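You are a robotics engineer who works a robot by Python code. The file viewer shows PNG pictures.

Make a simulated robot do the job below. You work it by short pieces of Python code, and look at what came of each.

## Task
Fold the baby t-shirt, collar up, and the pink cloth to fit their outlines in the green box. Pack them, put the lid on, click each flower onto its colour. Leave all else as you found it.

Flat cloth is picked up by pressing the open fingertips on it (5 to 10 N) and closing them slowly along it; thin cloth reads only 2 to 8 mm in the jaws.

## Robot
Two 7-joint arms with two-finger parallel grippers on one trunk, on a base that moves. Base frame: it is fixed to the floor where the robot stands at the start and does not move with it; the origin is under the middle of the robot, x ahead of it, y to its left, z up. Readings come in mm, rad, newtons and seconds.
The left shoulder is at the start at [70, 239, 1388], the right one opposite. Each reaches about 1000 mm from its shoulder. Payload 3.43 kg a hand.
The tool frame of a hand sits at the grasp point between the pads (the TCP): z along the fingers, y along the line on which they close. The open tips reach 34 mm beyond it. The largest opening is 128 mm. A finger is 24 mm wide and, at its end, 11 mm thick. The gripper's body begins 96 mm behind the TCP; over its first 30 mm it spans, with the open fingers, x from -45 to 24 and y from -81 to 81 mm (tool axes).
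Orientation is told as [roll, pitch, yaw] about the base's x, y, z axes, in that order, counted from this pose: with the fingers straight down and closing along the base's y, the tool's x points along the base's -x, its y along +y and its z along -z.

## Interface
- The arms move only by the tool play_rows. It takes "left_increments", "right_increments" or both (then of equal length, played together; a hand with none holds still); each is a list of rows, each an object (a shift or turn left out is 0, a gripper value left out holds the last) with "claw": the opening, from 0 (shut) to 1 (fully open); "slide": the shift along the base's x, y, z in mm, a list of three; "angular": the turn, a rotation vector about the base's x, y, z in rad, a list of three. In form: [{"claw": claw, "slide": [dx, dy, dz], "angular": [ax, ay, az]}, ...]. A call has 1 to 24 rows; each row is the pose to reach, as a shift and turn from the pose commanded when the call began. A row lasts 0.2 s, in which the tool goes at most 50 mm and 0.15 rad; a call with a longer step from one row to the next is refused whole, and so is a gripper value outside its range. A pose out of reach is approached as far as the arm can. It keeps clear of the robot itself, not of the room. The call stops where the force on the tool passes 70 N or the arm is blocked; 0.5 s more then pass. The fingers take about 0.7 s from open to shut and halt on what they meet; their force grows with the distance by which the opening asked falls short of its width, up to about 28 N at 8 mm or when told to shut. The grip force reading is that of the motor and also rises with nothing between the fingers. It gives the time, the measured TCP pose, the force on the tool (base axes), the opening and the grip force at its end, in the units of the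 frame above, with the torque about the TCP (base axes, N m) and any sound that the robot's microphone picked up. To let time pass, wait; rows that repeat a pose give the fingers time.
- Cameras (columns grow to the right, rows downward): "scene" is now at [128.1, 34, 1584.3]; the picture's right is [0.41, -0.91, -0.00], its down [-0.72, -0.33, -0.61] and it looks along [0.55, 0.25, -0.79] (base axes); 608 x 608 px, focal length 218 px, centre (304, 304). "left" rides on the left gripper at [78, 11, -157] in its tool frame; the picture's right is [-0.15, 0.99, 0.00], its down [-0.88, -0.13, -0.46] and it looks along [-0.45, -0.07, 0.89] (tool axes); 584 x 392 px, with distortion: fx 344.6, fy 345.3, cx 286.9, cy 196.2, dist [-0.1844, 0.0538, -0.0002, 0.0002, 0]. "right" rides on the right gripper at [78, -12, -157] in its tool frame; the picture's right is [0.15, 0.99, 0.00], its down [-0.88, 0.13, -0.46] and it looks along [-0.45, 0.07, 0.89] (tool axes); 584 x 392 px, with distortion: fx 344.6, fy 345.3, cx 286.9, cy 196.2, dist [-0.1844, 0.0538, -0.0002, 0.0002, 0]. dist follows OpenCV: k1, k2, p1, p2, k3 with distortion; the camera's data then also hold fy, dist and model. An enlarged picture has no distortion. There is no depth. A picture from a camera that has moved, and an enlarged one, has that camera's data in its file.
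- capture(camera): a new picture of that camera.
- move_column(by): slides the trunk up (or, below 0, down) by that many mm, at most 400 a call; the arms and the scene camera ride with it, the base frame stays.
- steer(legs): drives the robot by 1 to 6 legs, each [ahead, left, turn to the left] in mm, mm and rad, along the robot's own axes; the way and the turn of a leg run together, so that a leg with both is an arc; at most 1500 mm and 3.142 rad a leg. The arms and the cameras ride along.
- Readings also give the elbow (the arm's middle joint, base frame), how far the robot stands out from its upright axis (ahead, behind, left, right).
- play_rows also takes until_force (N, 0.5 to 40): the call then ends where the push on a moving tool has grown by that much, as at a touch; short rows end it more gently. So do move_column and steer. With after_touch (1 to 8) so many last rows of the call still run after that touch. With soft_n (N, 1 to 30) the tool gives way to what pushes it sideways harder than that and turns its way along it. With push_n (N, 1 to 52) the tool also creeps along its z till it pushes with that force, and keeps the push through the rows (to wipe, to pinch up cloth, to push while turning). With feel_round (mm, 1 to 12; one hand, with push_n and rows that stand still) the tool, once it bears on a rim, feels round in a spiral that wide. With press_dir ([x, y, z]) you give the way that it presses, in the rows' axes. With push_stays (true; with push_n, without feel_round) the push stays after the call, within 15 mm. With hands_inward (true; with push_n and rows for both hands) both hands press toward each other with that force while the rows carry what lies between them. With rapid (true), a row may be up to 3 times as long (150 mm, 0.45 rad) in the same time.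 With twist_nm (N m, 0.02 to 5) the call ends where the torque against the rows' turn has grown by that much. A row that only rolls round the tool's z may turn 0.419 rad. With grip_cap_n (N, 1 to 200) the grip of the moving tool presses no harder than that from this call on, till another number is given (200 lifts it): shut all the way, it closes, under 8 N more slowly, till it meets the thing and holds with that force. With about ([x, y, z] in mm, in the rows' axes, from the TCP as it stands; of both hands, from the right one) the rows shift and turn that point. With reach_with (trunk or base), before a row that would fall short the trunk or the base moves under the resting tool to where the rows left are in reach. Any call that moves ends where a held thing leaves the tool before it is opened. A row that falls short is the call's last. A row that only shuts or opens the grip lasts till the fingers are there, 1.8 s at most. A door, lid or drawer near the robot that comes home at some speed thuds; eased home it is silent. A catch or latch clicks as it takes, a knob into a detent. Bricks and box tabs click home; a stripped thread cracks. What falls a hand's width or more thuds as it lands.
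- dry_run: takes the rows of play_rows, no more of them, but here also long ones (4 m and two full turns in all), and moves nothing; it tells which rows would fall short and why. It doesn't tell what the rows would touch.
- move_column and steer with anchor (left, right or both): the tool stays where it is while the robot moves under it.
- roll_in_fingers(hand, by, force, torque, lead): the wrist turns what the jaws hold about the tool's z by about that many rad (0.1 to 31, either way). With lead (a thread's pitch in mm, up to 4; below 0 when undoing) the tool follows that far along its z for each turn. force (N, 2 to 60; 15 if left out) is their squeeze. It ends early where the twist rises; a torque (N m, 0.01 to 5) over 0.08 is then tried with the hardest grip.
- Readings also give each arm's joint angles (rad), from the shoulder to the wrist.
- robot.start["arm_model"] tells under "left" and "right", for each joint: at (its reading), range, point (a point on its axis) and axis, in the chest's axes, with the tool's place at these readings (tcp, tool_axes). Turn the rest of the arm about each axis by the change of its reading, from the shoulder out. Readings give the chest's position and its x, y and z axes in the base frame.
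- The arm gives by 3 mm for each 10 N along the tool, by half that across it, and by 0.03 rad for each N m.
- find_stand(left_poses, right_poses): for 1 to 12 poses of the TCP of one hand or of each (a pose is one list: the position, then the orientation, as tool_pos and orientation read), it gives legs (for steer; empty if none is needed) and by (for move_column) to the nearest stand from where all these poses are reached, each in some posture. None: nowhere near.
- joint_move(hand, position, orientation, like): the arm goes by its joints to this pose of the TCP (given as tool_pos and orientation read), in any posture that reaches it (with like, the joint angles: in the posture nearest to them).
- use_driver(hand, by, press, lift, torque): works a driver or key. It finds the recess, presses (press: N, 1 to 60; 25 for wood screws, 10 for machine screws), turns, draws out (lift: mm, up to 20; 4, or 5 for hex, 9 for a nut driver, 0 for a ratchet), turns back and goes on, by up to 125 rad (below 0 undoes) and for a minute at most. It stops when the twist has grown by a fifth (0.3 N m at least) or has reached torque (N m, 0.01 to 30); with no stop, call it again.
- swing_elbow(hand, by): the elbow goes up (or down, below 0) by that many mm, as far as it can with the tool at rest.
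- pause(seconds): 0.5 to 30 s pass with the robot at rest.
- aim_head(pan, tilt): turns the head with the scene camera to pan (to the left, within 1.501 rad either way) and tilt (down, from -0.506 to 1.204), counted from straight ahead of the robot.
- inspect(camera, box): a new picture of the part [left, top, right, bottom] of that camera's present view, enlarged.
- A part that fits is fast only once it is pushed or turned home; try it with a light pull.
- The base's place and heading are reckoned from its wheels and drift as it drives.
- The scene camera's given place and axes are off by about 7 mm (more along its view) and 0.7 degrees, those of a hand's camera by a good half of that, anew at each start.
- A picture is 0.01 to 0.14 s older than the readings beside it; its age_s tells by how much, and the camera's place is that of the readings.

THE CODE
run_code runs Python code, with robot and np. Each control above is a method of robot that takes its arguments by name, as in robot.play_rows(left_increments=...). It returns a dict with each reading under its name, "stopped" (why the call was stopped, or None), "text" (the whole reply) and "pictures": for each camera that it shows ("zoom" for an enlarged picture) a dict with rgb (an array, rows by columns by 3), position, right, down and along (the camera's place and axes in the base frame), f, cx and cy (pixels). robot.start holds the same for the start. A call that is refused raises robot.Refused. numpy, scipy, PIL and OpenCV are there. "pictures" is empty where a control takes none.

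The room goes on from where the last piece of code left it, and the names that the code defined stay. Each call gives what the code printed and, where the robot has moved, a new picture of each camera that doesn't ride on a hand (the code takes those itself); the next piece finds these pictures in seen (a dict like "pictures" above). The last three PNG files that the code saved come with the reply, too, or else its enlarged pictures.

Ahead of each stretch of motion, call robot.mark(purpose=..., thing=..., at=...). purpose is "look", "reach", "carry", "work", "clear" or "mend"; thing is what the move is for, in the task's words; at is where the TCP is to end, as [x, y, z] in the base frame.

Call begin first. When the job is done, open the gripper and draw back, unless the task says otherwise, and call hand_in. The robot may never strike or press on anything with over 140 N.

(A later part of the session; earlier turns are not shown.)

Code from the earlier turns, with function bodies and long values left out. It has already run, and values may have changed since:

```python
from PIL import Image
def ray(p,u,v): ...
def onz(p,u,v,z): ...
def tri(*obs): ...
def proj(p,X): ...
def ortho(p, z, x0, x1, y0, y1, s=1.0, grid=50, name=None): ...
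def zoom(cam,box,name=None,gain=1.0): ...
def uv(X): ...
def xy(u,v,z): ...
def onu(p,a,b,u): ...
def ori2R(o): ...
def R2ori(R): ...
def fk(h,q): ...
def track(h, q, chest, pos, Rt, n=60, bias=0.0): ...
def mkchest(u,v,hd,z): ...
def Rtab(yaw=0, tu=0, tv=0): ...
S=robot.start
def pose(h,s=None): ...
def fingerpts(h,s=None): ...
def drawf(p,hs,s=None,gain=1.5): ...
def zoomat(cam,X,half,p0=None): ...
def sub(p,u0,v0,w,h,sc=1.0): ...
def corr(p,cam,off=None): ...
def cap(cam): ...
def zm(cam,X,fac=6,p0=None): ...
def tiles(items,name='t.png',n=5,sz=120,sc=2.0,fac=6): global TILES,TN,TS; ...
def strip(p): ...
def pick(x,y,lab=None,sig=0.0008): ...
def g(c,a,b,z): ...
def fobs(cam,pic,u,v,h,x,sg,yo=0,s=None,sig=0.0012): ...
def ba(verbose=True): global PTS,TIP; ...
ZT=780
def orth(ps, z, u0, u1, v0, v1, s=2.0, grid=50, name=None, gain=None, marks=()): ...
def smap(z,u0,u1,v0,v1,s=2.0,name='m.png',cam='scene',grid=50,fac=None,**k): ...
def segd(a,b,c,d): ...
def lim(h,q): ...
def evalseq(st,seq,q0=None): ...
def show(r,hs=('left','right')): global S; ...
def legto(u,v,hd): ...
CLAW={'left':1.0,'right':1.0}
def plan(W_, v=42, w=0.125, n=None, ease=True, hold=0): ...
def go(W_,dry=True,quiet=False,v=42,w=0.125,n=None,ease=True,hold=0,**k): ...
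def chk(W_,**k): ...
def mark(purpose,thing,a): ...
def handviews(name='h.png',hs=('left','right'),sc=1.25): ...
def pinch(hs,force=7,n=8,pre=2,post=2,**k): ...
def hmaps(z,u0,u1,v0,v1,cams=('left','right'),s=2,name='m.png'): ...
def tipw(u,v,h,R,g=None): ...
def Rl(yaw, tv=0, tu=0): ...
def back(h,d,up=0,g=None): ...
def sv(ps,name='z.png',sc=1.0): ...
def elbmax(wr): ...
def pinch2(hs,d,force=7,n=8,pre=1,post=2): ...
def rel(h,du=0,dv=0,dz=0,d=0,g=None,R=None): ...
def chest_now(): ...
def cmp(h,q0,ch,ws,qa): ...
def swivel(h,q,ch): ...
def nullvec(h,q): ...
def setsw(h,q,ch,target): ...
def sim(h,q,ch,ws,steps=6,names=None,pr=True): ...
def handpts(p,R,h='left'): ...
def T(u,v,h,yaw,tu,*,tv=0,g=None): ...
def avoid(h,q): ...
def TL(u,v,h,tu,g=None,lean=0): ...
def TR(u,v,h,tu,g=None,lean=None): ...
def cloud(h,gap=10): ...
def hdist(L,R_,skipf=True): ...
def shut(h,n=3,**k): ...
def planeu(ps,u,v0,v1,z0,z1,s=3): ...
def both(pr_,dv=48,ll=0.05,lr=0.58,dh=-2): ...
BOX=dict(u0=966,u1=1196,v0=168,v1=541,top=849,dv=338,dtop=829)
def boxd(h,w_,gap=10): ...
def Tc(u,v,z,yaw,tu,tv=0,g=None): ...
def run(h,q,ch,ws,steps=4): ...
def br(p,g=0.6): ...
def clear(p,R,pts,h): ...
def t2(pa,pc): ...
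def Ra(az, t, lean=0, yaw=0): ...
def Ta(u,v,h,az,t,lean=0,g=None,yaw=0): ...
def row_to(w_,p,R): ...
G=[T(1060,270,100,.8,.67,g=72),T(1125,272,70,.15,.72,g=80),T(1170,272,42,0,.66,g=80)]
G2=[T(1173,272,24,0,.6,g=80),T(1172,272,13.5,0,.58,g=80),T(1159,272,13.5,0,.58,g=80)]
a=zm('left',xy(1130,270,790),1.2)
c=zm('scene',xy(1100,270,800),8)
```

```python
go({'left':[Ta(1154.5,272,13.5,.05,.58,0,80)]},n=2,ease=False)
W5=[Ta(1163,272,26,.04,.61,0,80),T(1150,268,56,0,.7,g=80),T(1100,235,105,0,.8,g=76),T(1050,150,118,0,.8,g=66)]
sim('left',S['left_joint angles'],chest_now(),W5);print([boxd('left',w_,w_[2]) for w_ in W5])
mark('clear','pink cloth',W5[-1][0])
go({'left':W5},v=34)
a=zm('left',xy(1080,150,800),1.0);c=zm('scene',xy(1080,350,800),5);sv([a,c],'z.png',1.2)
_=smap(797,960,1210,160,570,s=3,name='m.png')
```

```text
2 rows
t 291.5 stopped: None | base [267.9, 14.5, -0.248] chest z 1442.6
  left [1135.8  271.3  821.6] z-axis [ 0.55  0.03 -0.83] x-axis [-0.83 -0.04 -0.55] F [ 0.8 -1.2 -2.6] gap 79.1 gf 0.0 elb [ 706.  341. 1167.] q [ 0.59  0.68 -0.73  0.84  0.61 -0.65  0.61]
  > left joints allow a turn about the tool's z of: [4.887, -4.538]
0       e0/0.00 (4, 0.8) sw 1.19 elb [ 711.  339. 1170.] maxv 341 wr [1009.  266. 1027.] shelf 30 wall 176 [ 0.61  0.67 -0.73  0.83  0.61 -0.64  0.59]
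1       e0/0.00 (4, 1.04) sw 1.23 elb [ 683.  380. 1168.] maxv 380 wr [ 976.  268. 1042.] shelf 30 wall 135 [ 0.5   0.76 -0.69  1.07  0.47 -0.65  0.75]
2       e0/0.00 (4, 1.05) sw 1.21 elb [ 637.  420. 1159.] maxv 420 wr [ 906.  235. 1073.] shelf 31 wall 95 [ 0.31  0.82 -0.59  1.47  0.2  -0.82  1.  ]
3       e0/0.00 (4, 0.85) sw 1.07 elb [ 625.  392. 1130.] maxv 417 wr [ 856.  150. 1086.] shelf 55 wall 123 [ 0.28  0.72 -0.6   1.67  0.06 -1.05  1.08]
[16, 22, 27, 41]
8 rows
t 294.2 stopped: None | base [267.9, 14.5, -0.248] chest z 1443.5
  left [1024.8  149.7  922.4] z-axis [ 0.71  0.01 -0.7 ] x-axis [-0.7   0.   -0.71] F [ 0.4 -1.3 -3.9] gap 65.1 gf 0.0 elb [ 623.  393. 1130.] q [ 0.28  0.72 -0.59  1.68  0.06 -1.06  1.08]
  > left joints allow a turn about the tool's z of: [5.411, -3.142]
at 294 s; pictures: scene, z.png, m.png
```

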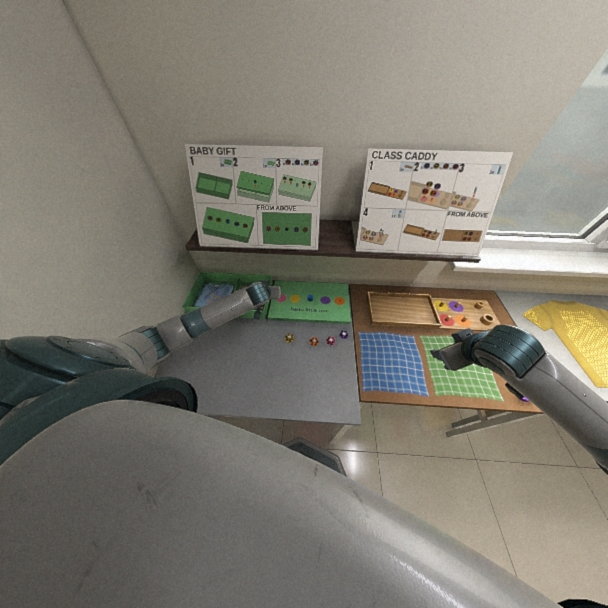

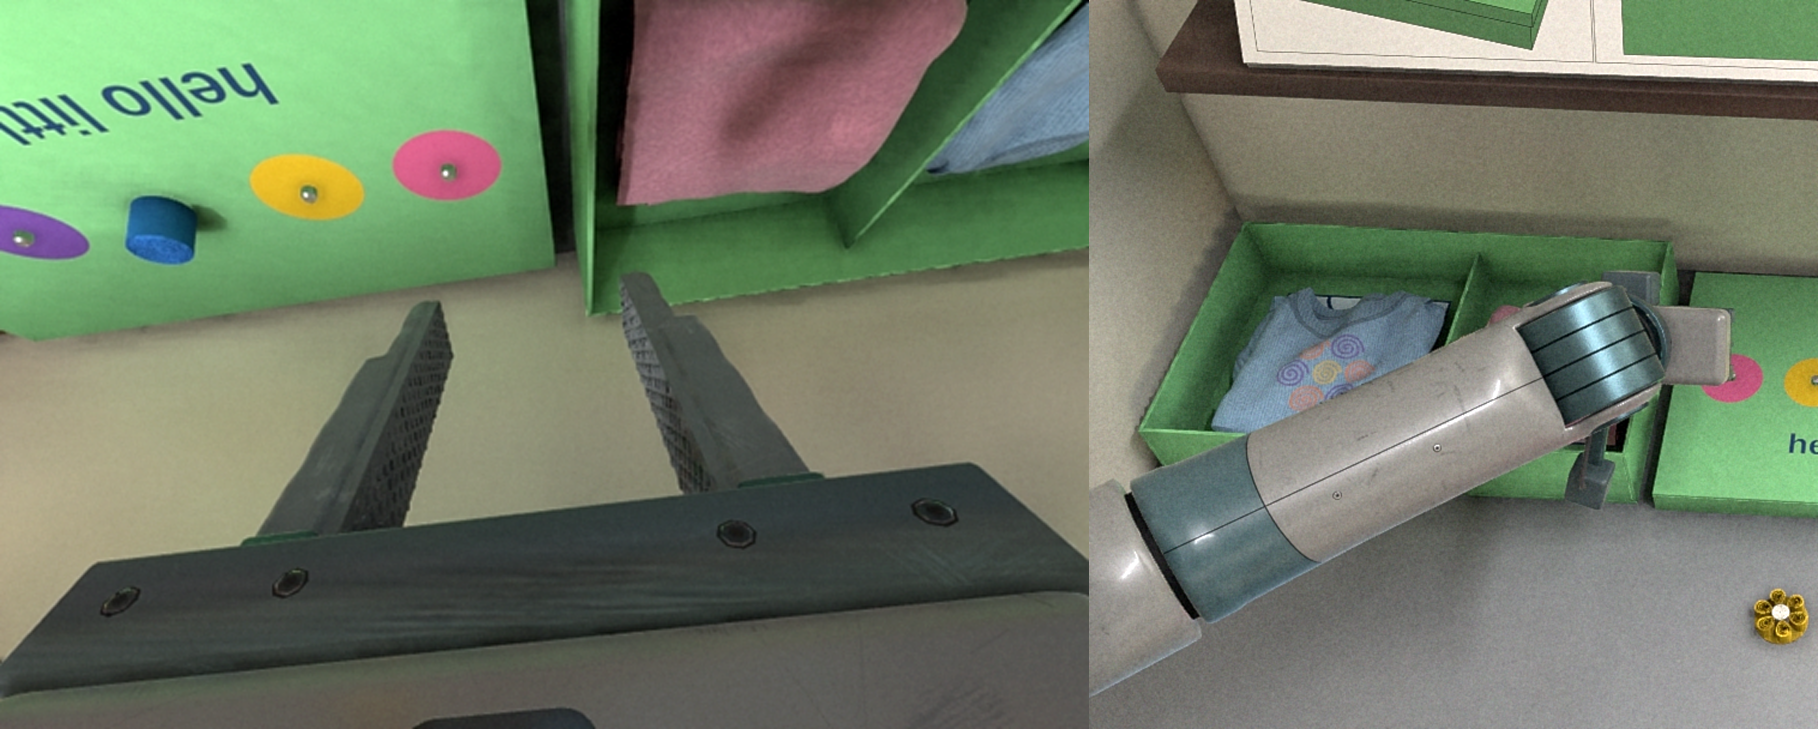

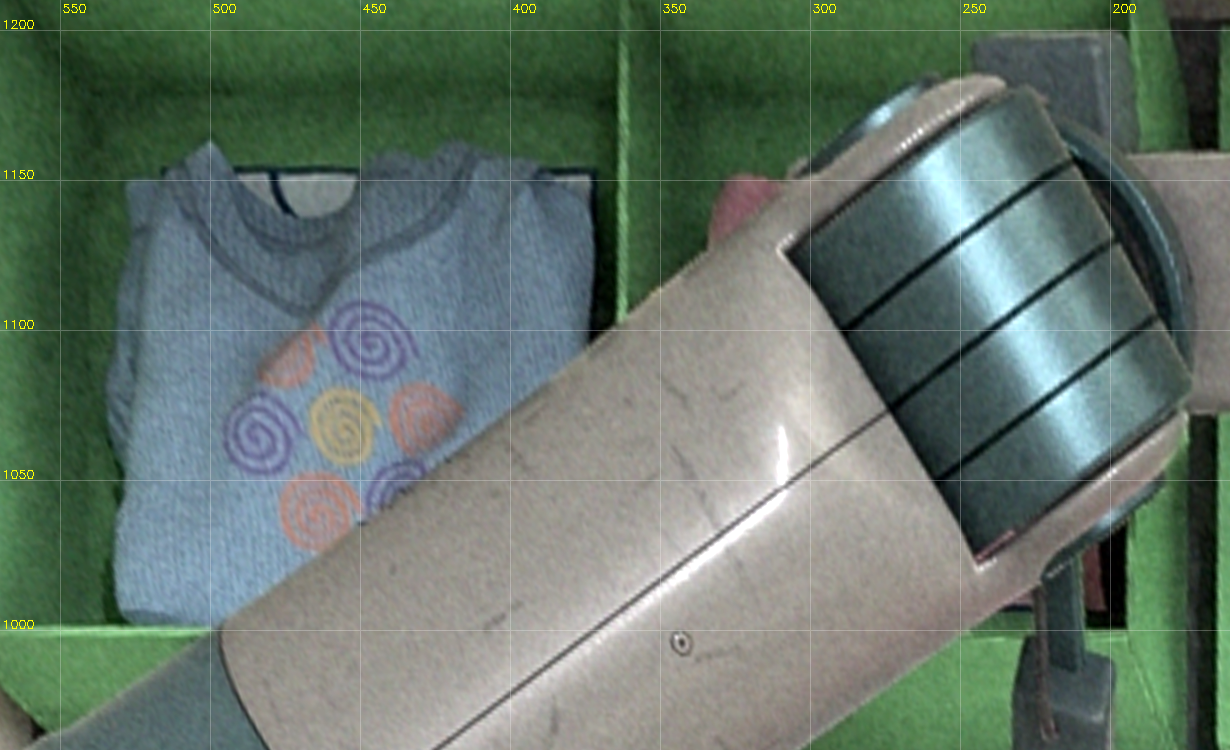

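```python
_=hmaps(797,1000,1200,160,370,cams=('left',),s=3.4,name='m.png')
ps=[zm('scene',xy(1080,520,800),14),zm('scene',xy(1120,400,800),14)]
sv([br(x,.8) for x in ps],'z.png',1.3)
_=smap(792,980,1200,440,570,s=4.5,name='m2.png',fac=7)
```

```text
at 294 s; pictures: m.png, z.png, m2.png
```

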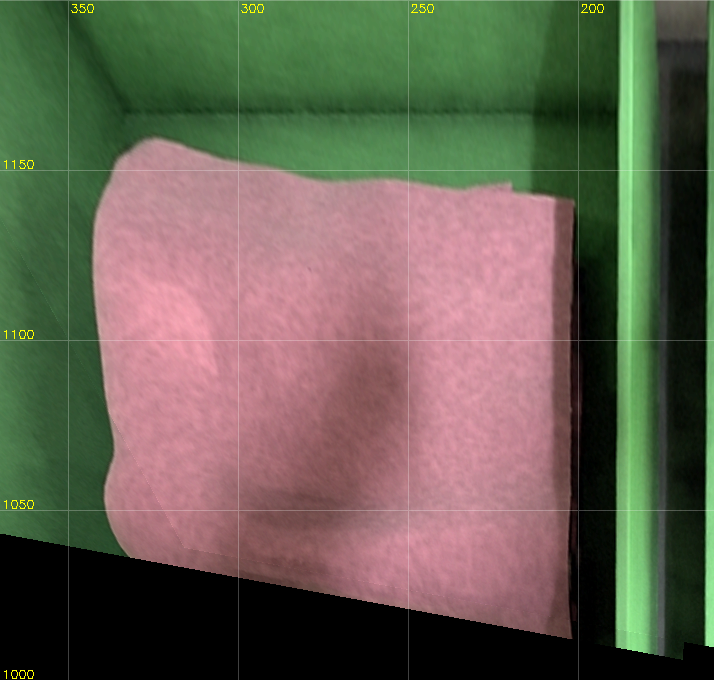

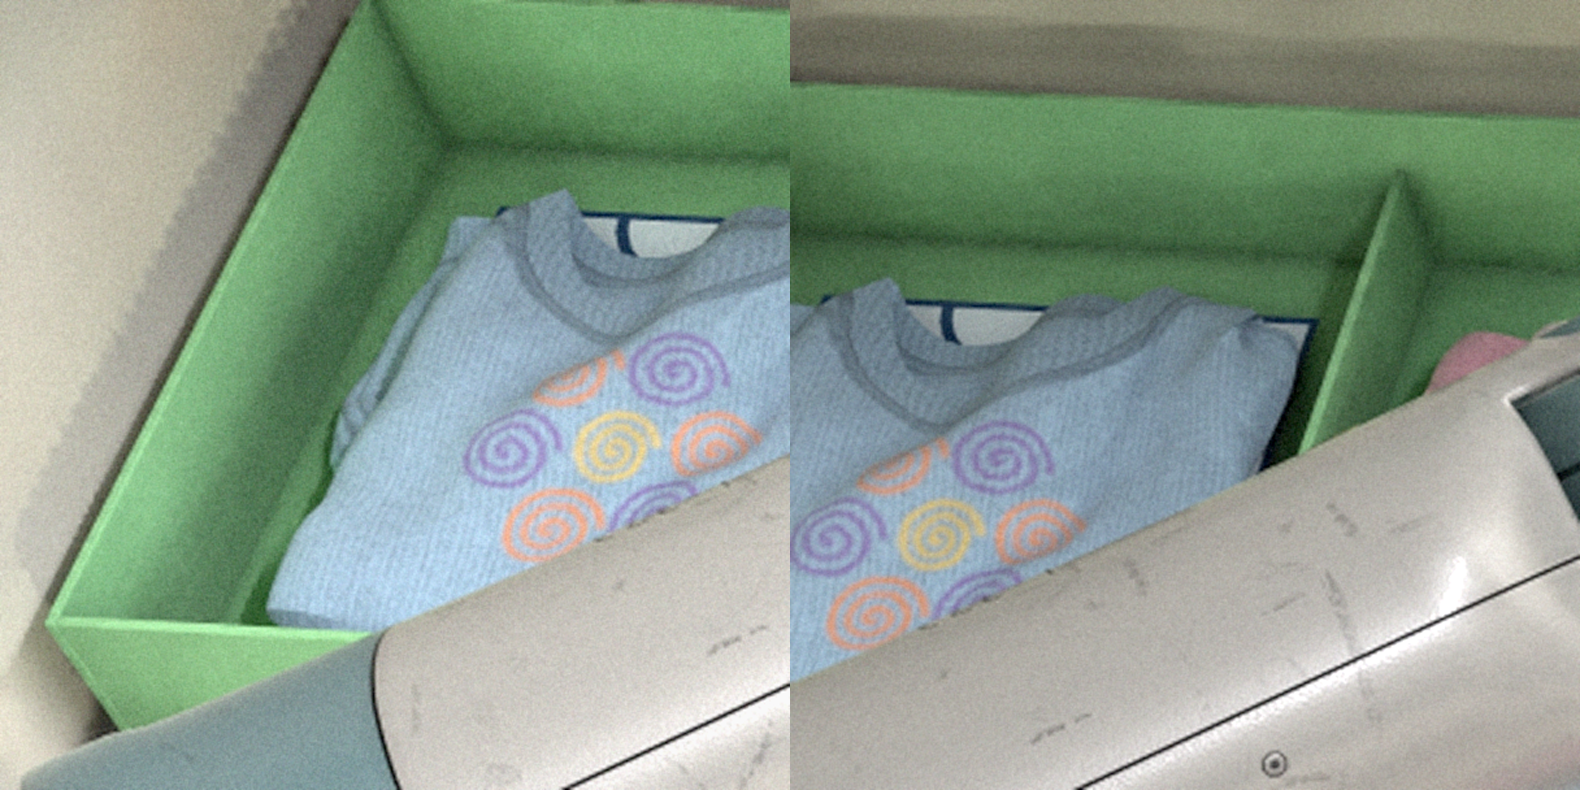

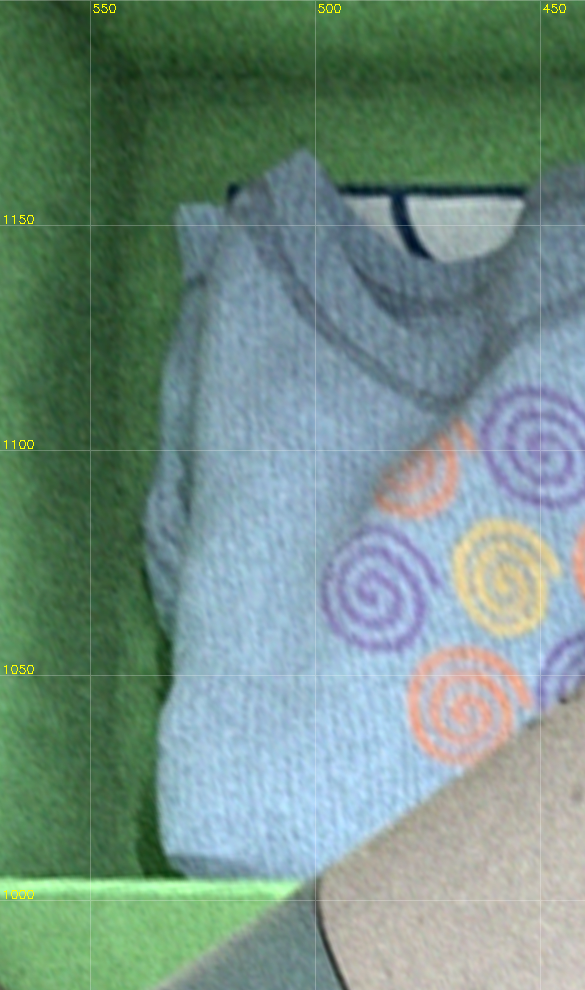

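```python
ch=chest_now();p,R=pose('left')
G=[T(1060,330,110,0,.72,g=100),Ta(1085,450,88,.05,.63,-.02,124),Ta(1095,462,48,.05,.57,-.05,124)]
G2=[Ta(1097,463,16,.05,.55,-.06,124),Ta(1097,457,16,.05,.55,-.06,112),Ta(1080,450,95,0,.66,0,100)]
fin=[Tc(1030,200,925,0,.78),Tc(1050,-28,880,0,.75),Tc(1078,-28,822,0,.75),Tc(1078,-28,900,0,.75),Tc(1079,365,900,0,.75),Tc(1079,365,868,0,.75),Tc(1000,300,950,0,.75),
 Tc(866,56,810,0,.75),Tc(1079,441,880,0,.75),Tc(855,-54,810,0,.75),Tc(1079,218,880,0,.75),Tc(862,-128,810,0,.75),(( 1079,512,880),Ra(.45,.75),None),Tc(897,-187,810,0,.75),Tc(1079,289,880,0,.75)]
for s_ in (.7,.5,.3):
    q=setsw('left',S['left_joint angles'],ch,s_);print(s_,uv(track('left',q,ch,p,R)[3][3]).round(),q.round(2))
    q,o=run('left',q,ch,G+G2);print(o)
    if s_==.5: sim('left',q,ch,fin)
    print(run('left',q,ch,fin)[1])
print([boxd('left',w_,w_[2]+4) for w_ in G+G2])
```

```text
0.7 [ 575.  335. 1074.] [ 0.16  0.5  -0.25  1.68  0.01 -1.08  0.74]
{'e': 0, 'm': 0.68, 'j4': 0.71, 'wall': 28, 'shelf': 34, 'ev': 484}
{'e': 0, 'm': 0.3, 'j4': 0.99, 'wall': 9, 'shelf': 46, 'ev': 474}
0.5 [ 554.  295. 1052.] [ 0.13  0.37 -0.09  1.68 -0.01 -1.08  0.56]
{'e': 0, 'm': 0.68, 'j4': 0.71, 'wall': 28, 'shelf': 34, 'ev': 457}
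0       e0/0.00 (4, 0.86) sw 0.63 elb [ 557.  339. 1069.] maxv 447 wr [ 864.  200. 1093.] shelf 46 wall 176 [ 0.11  0.48 -0.07  1.66  0.11 -1.04  0.55]
1       e0/0.00 (2, 0.51) sw 0.24 elb [ 604.  154. 1058.] maxv 309 wr [ 889.  -28. 1053.] shelf 70 wall 361 [ 0.37  0.11 -0.26  1.31 -0.26 -1.04  0.7 ]
2       e0/0.00 (2, 0.49) sw 0.25 elb [ 631.  134. 1075.] maxv 151 wr [917. -28. 995.] shelf 83 wall 381 [ 0.46  0.09 -0.26  0.99 -0.3  -0.81  0.76]
3       e0/0.00 (2, 0.52) sw 0.26 elb [ 629.  148. 1072.] maxv 148 wr [ 917.  -28. 1073.] shelf 47 wall 367 [ 0.44  0.12 -0.25  1.26 -0.23 -1.05  0.67]
4       e0/0.00 (2, 1.11) sw 0.90 elb [ 588.  415. 1125.] maxv 415 wr [ 918.  365. 1073.] shelf 46 wall 100 [ 0.14  0.7  -0.02  1.31  0.49 -0.76  0.31]
5       e0/0.00 (2, 1.08) sw 0.90 elb [ 591.  402. 1117.] maxv 413 wr [ 918.  365. 1041.] shelf 49 wall 113 [ 0.16  0.67 -0.04  1.21  0.49 -0.68  0.28]
6       e0/0.00 (4, 0.76) sw 0.86 elb [ 525.  423. 1104.] maxv 423 wr [ 839.  300. 1123.] shelf 67 wall 92 [-0.05  0.65  0.06  1.76  0.32 -1.03  0.51]
7       e0/0.00 (2, 0.53) sw 0.18 elb [ 420.  234. 1017.] maxv 396 wr [705.  56. 983.] shelf 110 wall 281 [-0.11  0.13 -0.19  1.7  -0.36 -0.95  0.72]
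8       e0/0.00 (4, 1.08) sw 1.18 elb [ 600.  455. 1165.] maxv 455 wr [ 918.  441. 1053.] shelf 58 wall 58 [ 0.15  0.85 -0.17  1.11  0.75 -0.55  0.23]
9       e0/0.00 (2, 0.38) sw -0.04 elb [ 432.  158. 1015.] maxv 433 wr [694. -54. 983.] shelf 95 wall 357 [-0.02 -0.02 -0.31  1.58 -0.55 -1.01  0.83]
10      e0/0.00 (2, 0.9) sw 0.66 elb [ 600.  327. 1083.] maxv 327 wr [ 918.  218. 1053.] shelf 58 wall 188 [ 0.23  0.49 -0.12  1.37  0.18 -0.88  0.5 ]
11      e0/0.00 (2, 0.28) sw -0.13 elb [ 455.  100. 1024.] maxv 297 wr [ 701. -128.  983.] shelf 94 wall 415 [ 0.08 -0.13 -0.36  1.42 -0.66 -1.02  0.91]
12      e0/0.00 (4, 1.0) sw 0.79 elb [ 607.  404. 1128.] maxv 404 wr [ 934.  442. 1053.] shelf 46 wall 9 [ 0.2   0.68  0.13  1.04  0.24 -0.75  0.59]
13      e0/0.00 (2, 0.21) sw -0.12 elb [ 503.   50. 1045.] maxv 370 wr [ 736. -187.  983.] shelf 80 wall 465 [ 0.24 -0.19 -0.37  1.19 -0.7  -0.99  1.  ]
14      e0/0.00 (2, 1.0) sw 0.80 elb [ 594.  373. 1102.] maxv 373 wr [ 918.  289. 1053.] shelf 58 wall 142 [ 0.19  0.6  -0.1   1.33  0.32 -0.8   0.44]
{'e': 0, 'm': 0.21, 'j4': 0.99, 'wall': 9, 'shelf': 46, 'ev': 455}
0.3 [ 538.  250. 1037.] [ 0.13  0.25  0.06  1.68 -0.04 -1.07  0.37]
{'e': 0, 'm': 0.68, 'j4': 0.71, 'wall': 28, 'shelf': 34, 'ev': 424}
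{'e': 0, 'm': 0.1, 'j4': 0.99, 'wall': 9, 'shelf': 46, 'ev': 428}
[65, 23, 7, 5, 17, 37]
at 294 s; pictures: none, as the robot has not moved
```

```python
mark('reach','baby t-shirt',G[-1][0])
r=robot.swing_elbow(hand='left',by=-72);show(r,('left',))
q,o=run('left',S['left_joint angles'],chest_now(),G+G2);print(o)
assert o['ev']<485
go({'left':G})
F0=np.array(S['left_ft_force']);M0=np.array(S['left_torque'])
a=zm('left',xy(1090,450,790),1.2);c=zm('scene',xy(1090,440,810),8)
sv([a,c],'z.png',1.2)
_=hmaps(795,970,1210,330,570,cams=('left',),s=3.2)
```

```text
t 295.6 stopped: None | base [267.9, 14.5, -0.248] chest z 1443.4
  left [1025.2  150.   922.1] z-axis [ 0.71  0.   -0.7 ] x-axis [-0.7   0.   -0.71] F [ 0.7 -1.5 -3.5] gap 65.1 gf 0.0 elb [ 563.  320. 1063.] q [ 0.14  0.44 -0.17  1.68  0.01 -1.07  0.65]
{'e': 0, 'm': 0.67, 'j4': 0.71, 'wall': 28, 'shelf': 34, 'ev': 472}
10 rows
t 298.9 stopped: None | base [267.9, 14.5, -0.248] chest z 1443.4
  left [1076.6  462.8  856.5] z-axis [ 0.54 -0.02 -0.84] x-axis [-0.84 -0.05 -0.54] F [ 0.4 -0.8 -2.4] gap 123.2 gf 0.0 elb [ 628.  437. 1167.] q [ 0.26  0.82 -0.13  0.93  0.93 -0.73 -0.01]
  > left joints allow a turn about the tool's z of: [3.142, -4.712]
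at 299 s; pictures: scene, z.png, m.png
```

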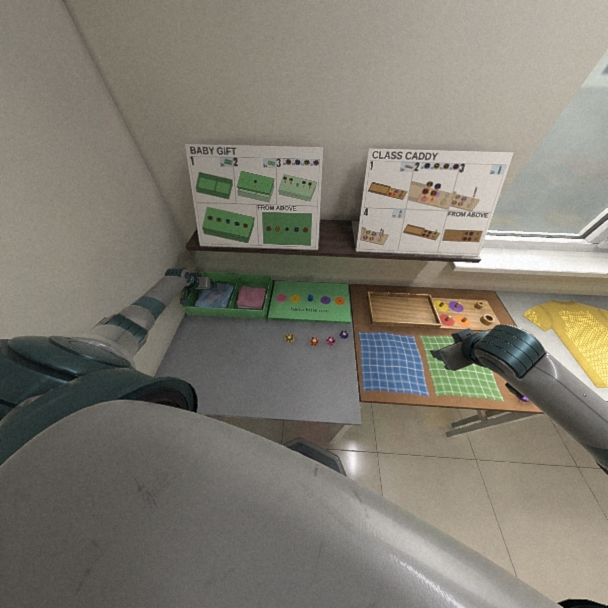

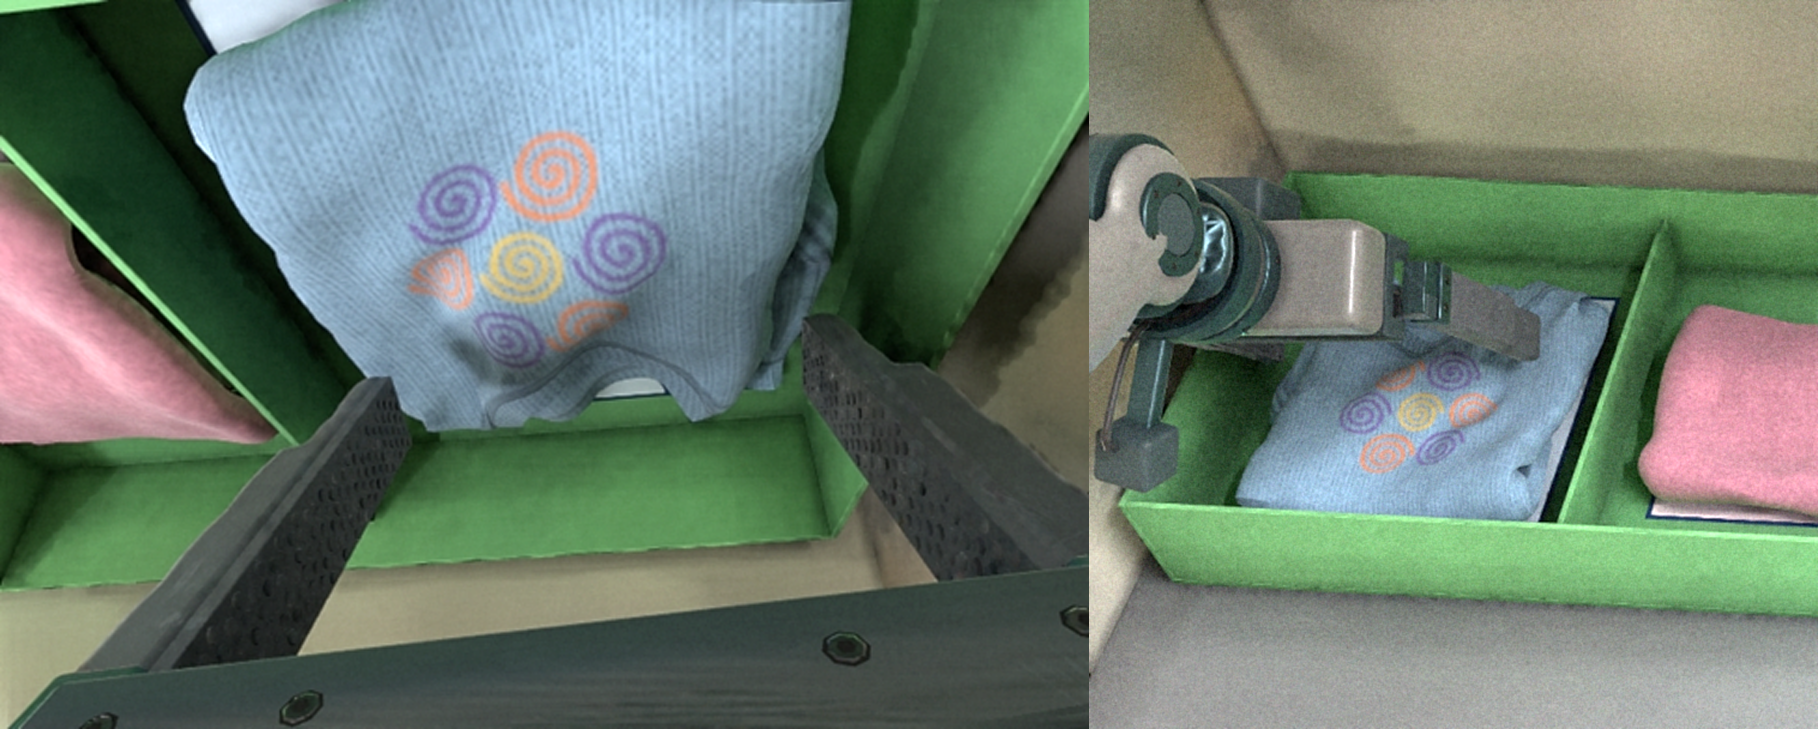

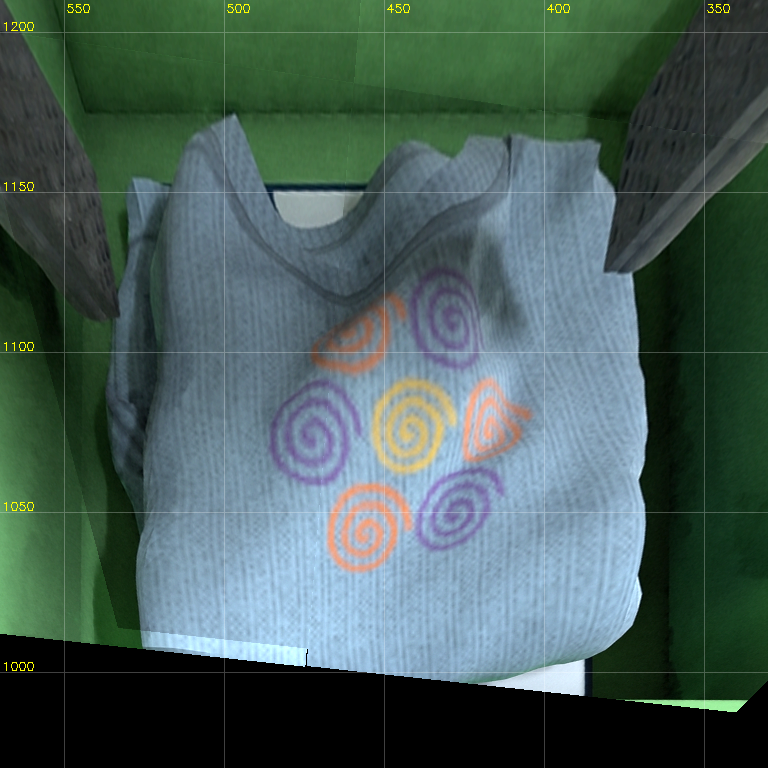

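```python
mark('work','baby t-shirt',G2[1][0])
go({'left':[Ta(1097,463.5,30,.05,.56,-.055,124),Ta(1097,463.5,6,.05,.56,-.055,124)]},n=8,ease=False,until_force=4.5)
p,R=pose('left');tp=uv(p+34*R[:,2]);hh=tp[2]-ZT
print('tips',tp.round(1),'dF',uv(np.array(S['left_ft_force'])-F0).round(1),'dM',uv(np.array(S['left_torque'])-M0).round(3))
assert S['stopped'] and hh<23
ws=[Ta(tp[0],tp[1],hh,.05,.56,-.065,124)]*2+[Ta(tp[0],tp[1]-7*t,hh,.05,.56,-.065,124-15*t) for t in (.25,.5,.75,1)]
rows=[row_to(w_,p,R) for w_ in ws];rows+=[rows[-1]]
r=robot.play_rows(left_increments=rows,push_n=5,press_dir=[0,0,-1]);CLAW['left']=rows[-1]['claw'];show(r,('left',))
print('dF',uv(np.array(S['left_ft_force'])-F0).round(1),'dM',uv(np.array(S['left_torque'])-M0).round(3))
W5=[Ta(tp[0]-3,tp[1]-7,42,.05,.59,-.05,109),Ta(1075,440,95,.03,.68,0,109),T(1040,380,122,0,.74,g=90)]
print(run('left',S['left_joint angles'],chest_now(),W5)[1],[boxd('left',w_,w_[2]) for w_ in W5])
mark('clear','baby t-shirt',W5[-1][0])
go({'left':W5},v=34)
a=zm('left',xy(1080,400,790),1.0);c=zm('scene',xy(1080,380,800),6)
sv([a,c],'z.png',1.2)
_=hmaps(797,970,1210,330,570,cams=('scene','left'),s=3.2)
```

```text
8 rows
t 301.1 stopped: stopped in row 8 (left hand): the force on the tool changed by as much as was asked; the commanded pose now lies on the row's line, as far along as the tool got | base [267.9, 14.6, -0.248] chest z 1443.3
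  left [1079.4  464.   825.2] z-axis [ 0.54 -0.03 -0.84] x-axis [-0.84 -0.04 -0.54] F [ 0.3 -0.2 -0.1] gap 123.2 gf 0.1 elb [ 644.  414. 1160.] q [ 0.33  0.77 -0.15  0.77  0.98 -0.67 -0.16]
  > left joints allow a turn about the tool's z of: [2.967, -4.538]
  > stopped in row 8 (left hand): the force on the tool changed by as much as was asked; the commanded pose now lies on the row's line, as far along as the tool got
tips [1097.7  463.1  796.5] dF [-0.1  0.5  2.3] dM [-0.15  0.02 -0.07]
t 302.6 stopped: None | base [267.9, 14.6, -0.248] chest z 1443.4
  left [1079.7  459.8  824.3] z-axis [ 0.53 -0.03 -0.85] x-axis [-0.85 -0.04 -0.53] F [0.4 1.4 4.5] gap 108.1 gf 0.1 elb [ 646.  412. 1160.] q [ 0.33  0.77 -0.15  0.76  0.98 -0.67 -0.16]
  > left joints allow a turn about the tool's z of: [2.967, -4.538]
dF [-0.1  2.1  6.9] dM [ 0.1  -0.05  0.05]
{'e': 0, 'm': 0.77, 'j4': 0.8, 'wall': 34, 'shelf': 46, 'ev': 471} [22, 44, 66]
6 rows
t 304.6 stopped: None | base [267.9, 14.5, -0.248] chest z 1443.4
  left [1016.4  378.2  923. ] z-axis [ 0.67 -0.01 -0.74] x-axis [-0.74 -0.01 -0.67] F [ 0.4 -1.1 -3.1] gap 90.3 gf 0.1 elb [ 531.  470. 1144.] q [-0.1   0.8   0.04  1.57  0.49 -0.81  0.48]
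  > left joints allow a turn about the tool's z of: [5.411, -5.236]
at 305 s; pictures: scene, z.png, m.png
```

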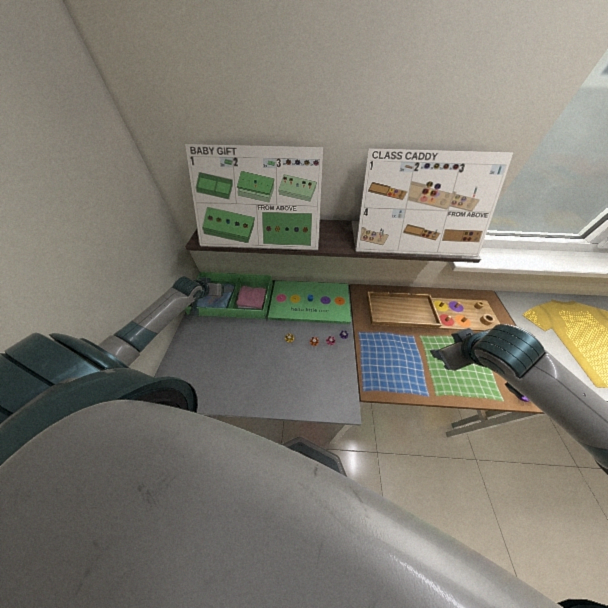

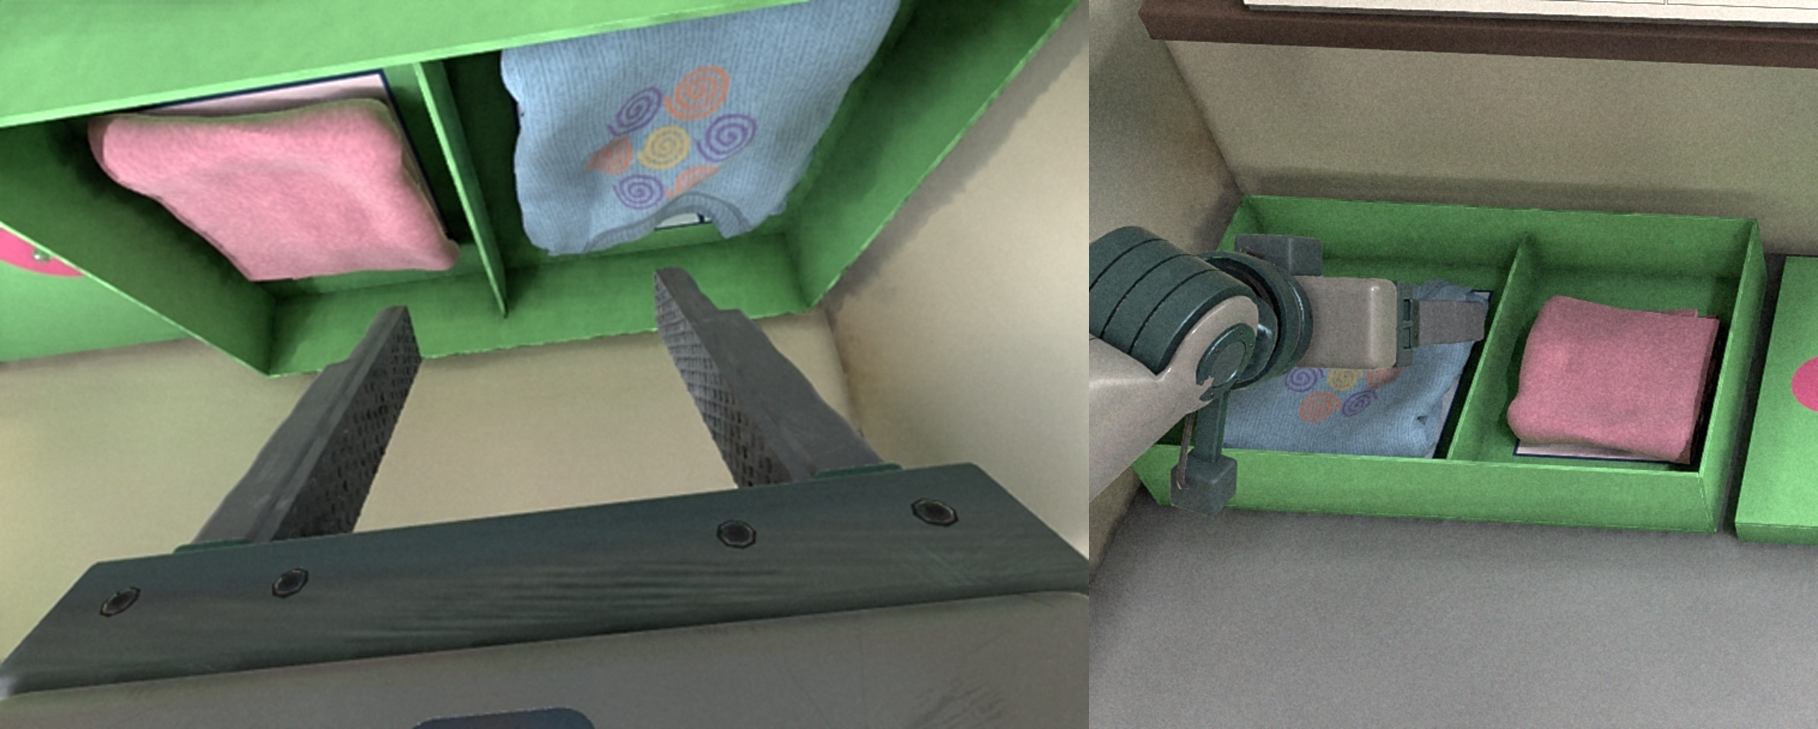

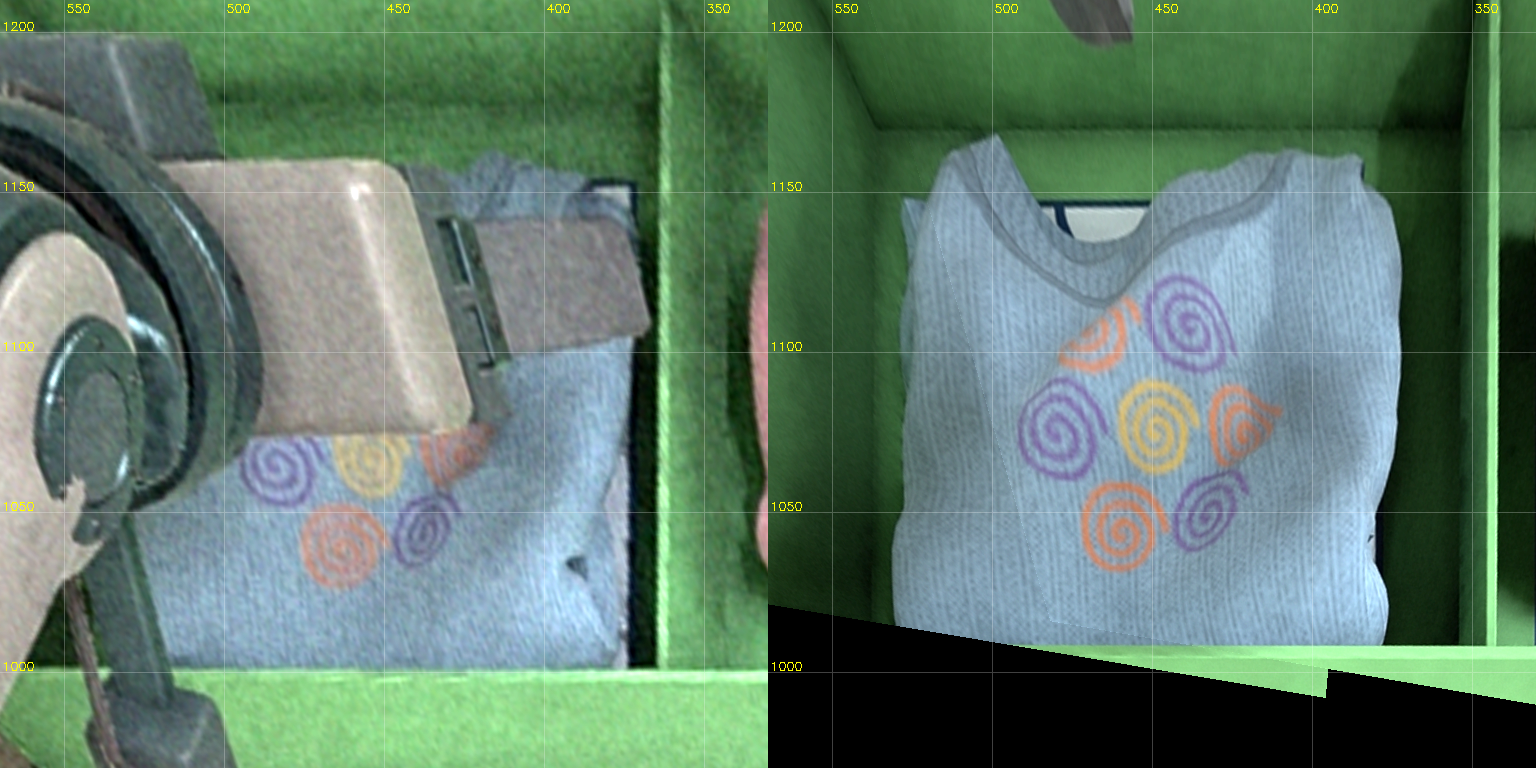

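```python
def cm(cam,u,v,z,r=18,s=10,fac=None,p=None):
    p=p or zm(cam,xy(u,v,z),fac or (14 if cam=='scene' else 5))
    im=orth([p],z,u-r,u+r,v-r,v+r,s=s,grid=10);return im,p
def cms(lst,name='m.png',r=18,s=10):
    rows=[];P=[]
    for row in lst:
        o=[cm(*x,r=r,s=s) for x in row];rows.append(np.hstack([x[0] for x in o]));P.append([x[1] for x in o])
    wmax=max(x.shape[1] for x in rows)
    Image.fromarray(np.vstack([np.pad(x,((0,0),(0,wmax-x.shape[1]),(0,0))) for x in rows])).save(name);return P
PB=cms([[('scene',1194,552,849),('scene',1194,178,849),('scene',964,178,849),('scene',964,178,780)],[('left',1194,552,849),('left',1194,178,849),('left',964,347,849),('left',1194,347,829)]])
```

```text
at 305 s; pictures: m.png
```

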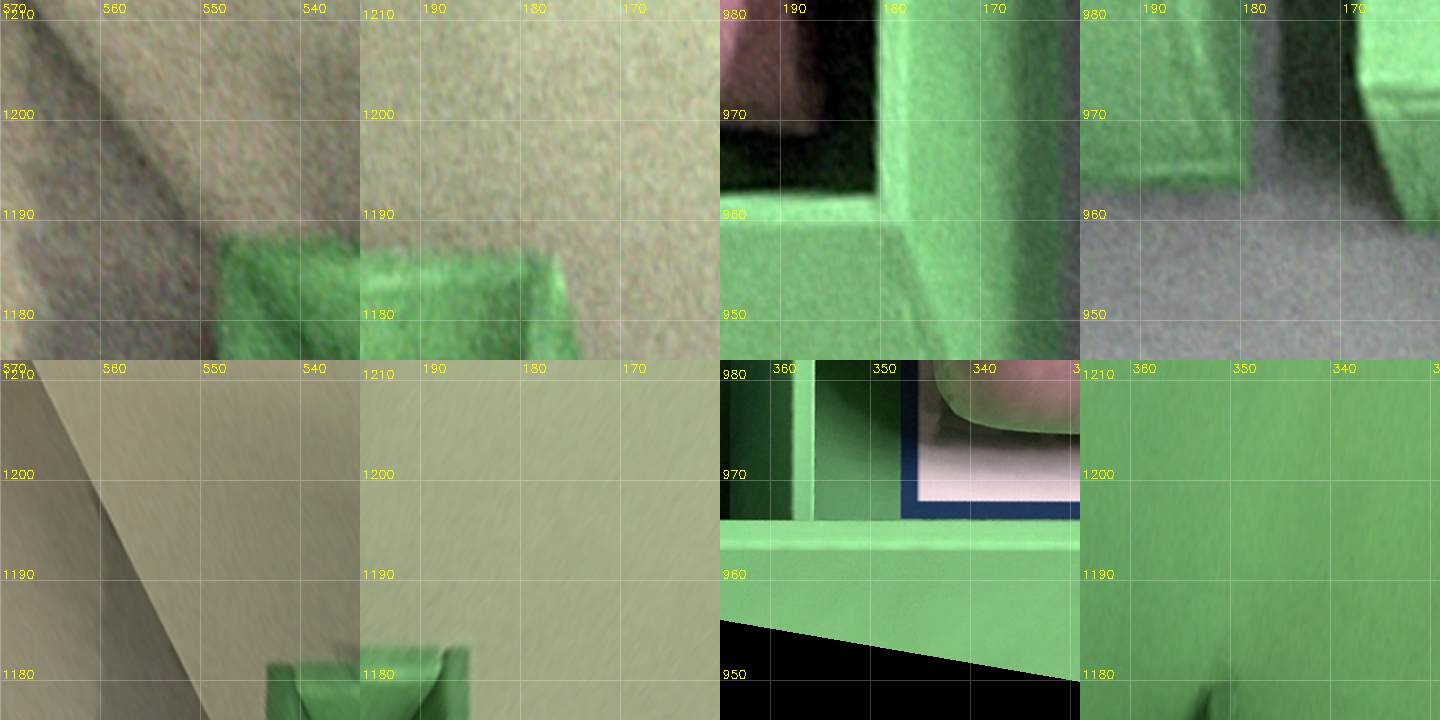

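```python
_=cms([[('scene',1194,552,843),('scene',1194,178,843),('scene',964,178,843),('scene',964,420,843)],[('left',1194,552,843),('left',1194,178,843),('left',964,250,843),('left',964,400,843)]],r=15,s=12)
_=cms([[('scene',1195,162,803),('scene',1195,-220,803),('scene',958,-220,803),('scene',958,162,803)],[('scene',958,162,780),('scene',958,-220,780),('scene',1077,-28,803),('scene',1077,-28,832)]],name='m2.png',r=20,s=9)
```

```text
at 305 s; pictures: m.png, m2.png
```

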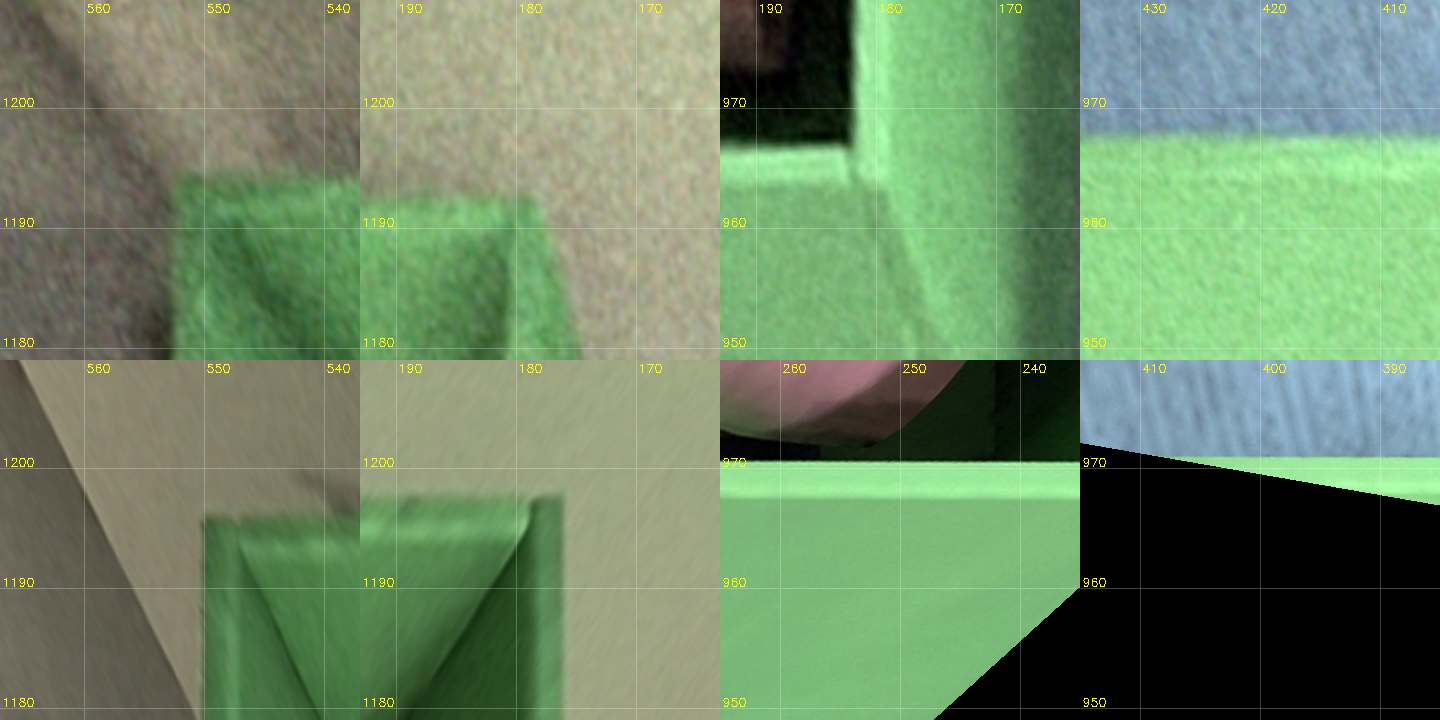

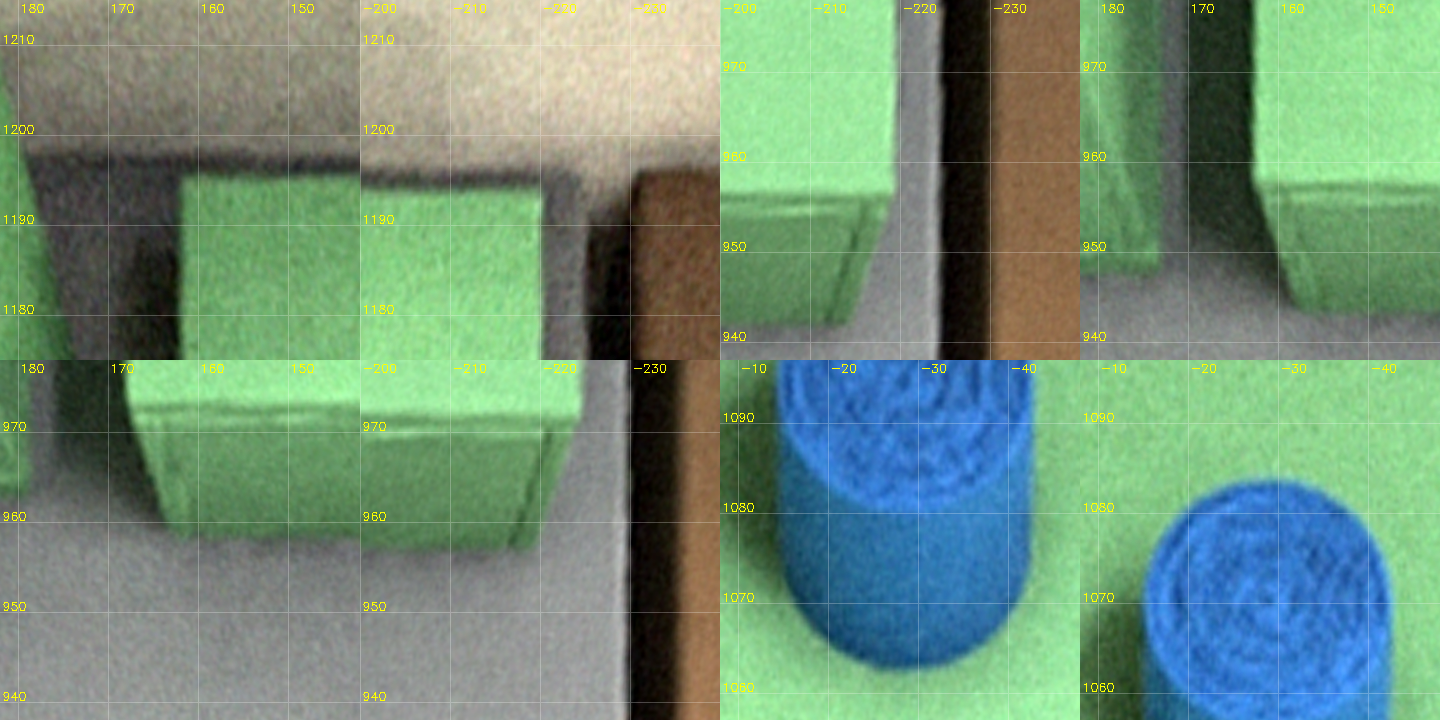

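```python
BOX.update(u0=964,u1=1194,v0=178.5,v1=552.5,top=843,dv=349,dtop=825)
TL=.68
WK=[T(1035,160,118,0,.74,g=70),T(1045,10,95,0,.7,g=58),T(1060,-29,68,0,TL,g=56)]
print(run('left',S['left_joint angles'],chest_now(),WK+[T(1088,-29,32,0,TL),T(1088,-29,108,0,TL),T(1090,365,108,0,TL),T(1090,365,76,0,TL)])[1])
mark('reach','lid',T(1088,-29,32,0,TL)[0])
go({'left':WK})
a=cap('left');c=zm('scene',xy(1080,380,800),5);sv([a,c],'z.png',1.2)
_=cms([[('left',1195,162,802),('left',1195,-220,802),('left',1077,-28,802),('left',1077,-28,824)],[('scene',964,552,843),('scene',964,552,780),('left',1077,47,802),('left',1077,-104,802)]],name='m2.png',r=20,s=9)
_=smap(797,960,1210,160,570,s=3,name='m.png')
```

```text
{'e': 0, 'm': 0.54, 'j4': 1.09, 'wall': 74, 'shelf': 30, 'ev': 441}
11 rows
t 308.3 stopped: None | base [267.9, 14.5, -0.248] chest z 1443.4
  left [1038.9  -28.8  874.6] z-axis [ 0.63  0.   -0.78] x-axis [-0.78  0.01 -0.63] F [ 0.3 -1.4 -3.8] gap 57.0 gf 0.0 elb [ 612.  169. 1061.] q [ 0.38  0.15 -0.33  1.34 -0.17 -1.12  0.72]
  > left joints allow a turn about the tool's z of: [5.236, -1.396]
at 308 s; pictures: scene, z.png, m2.png, m.png
```

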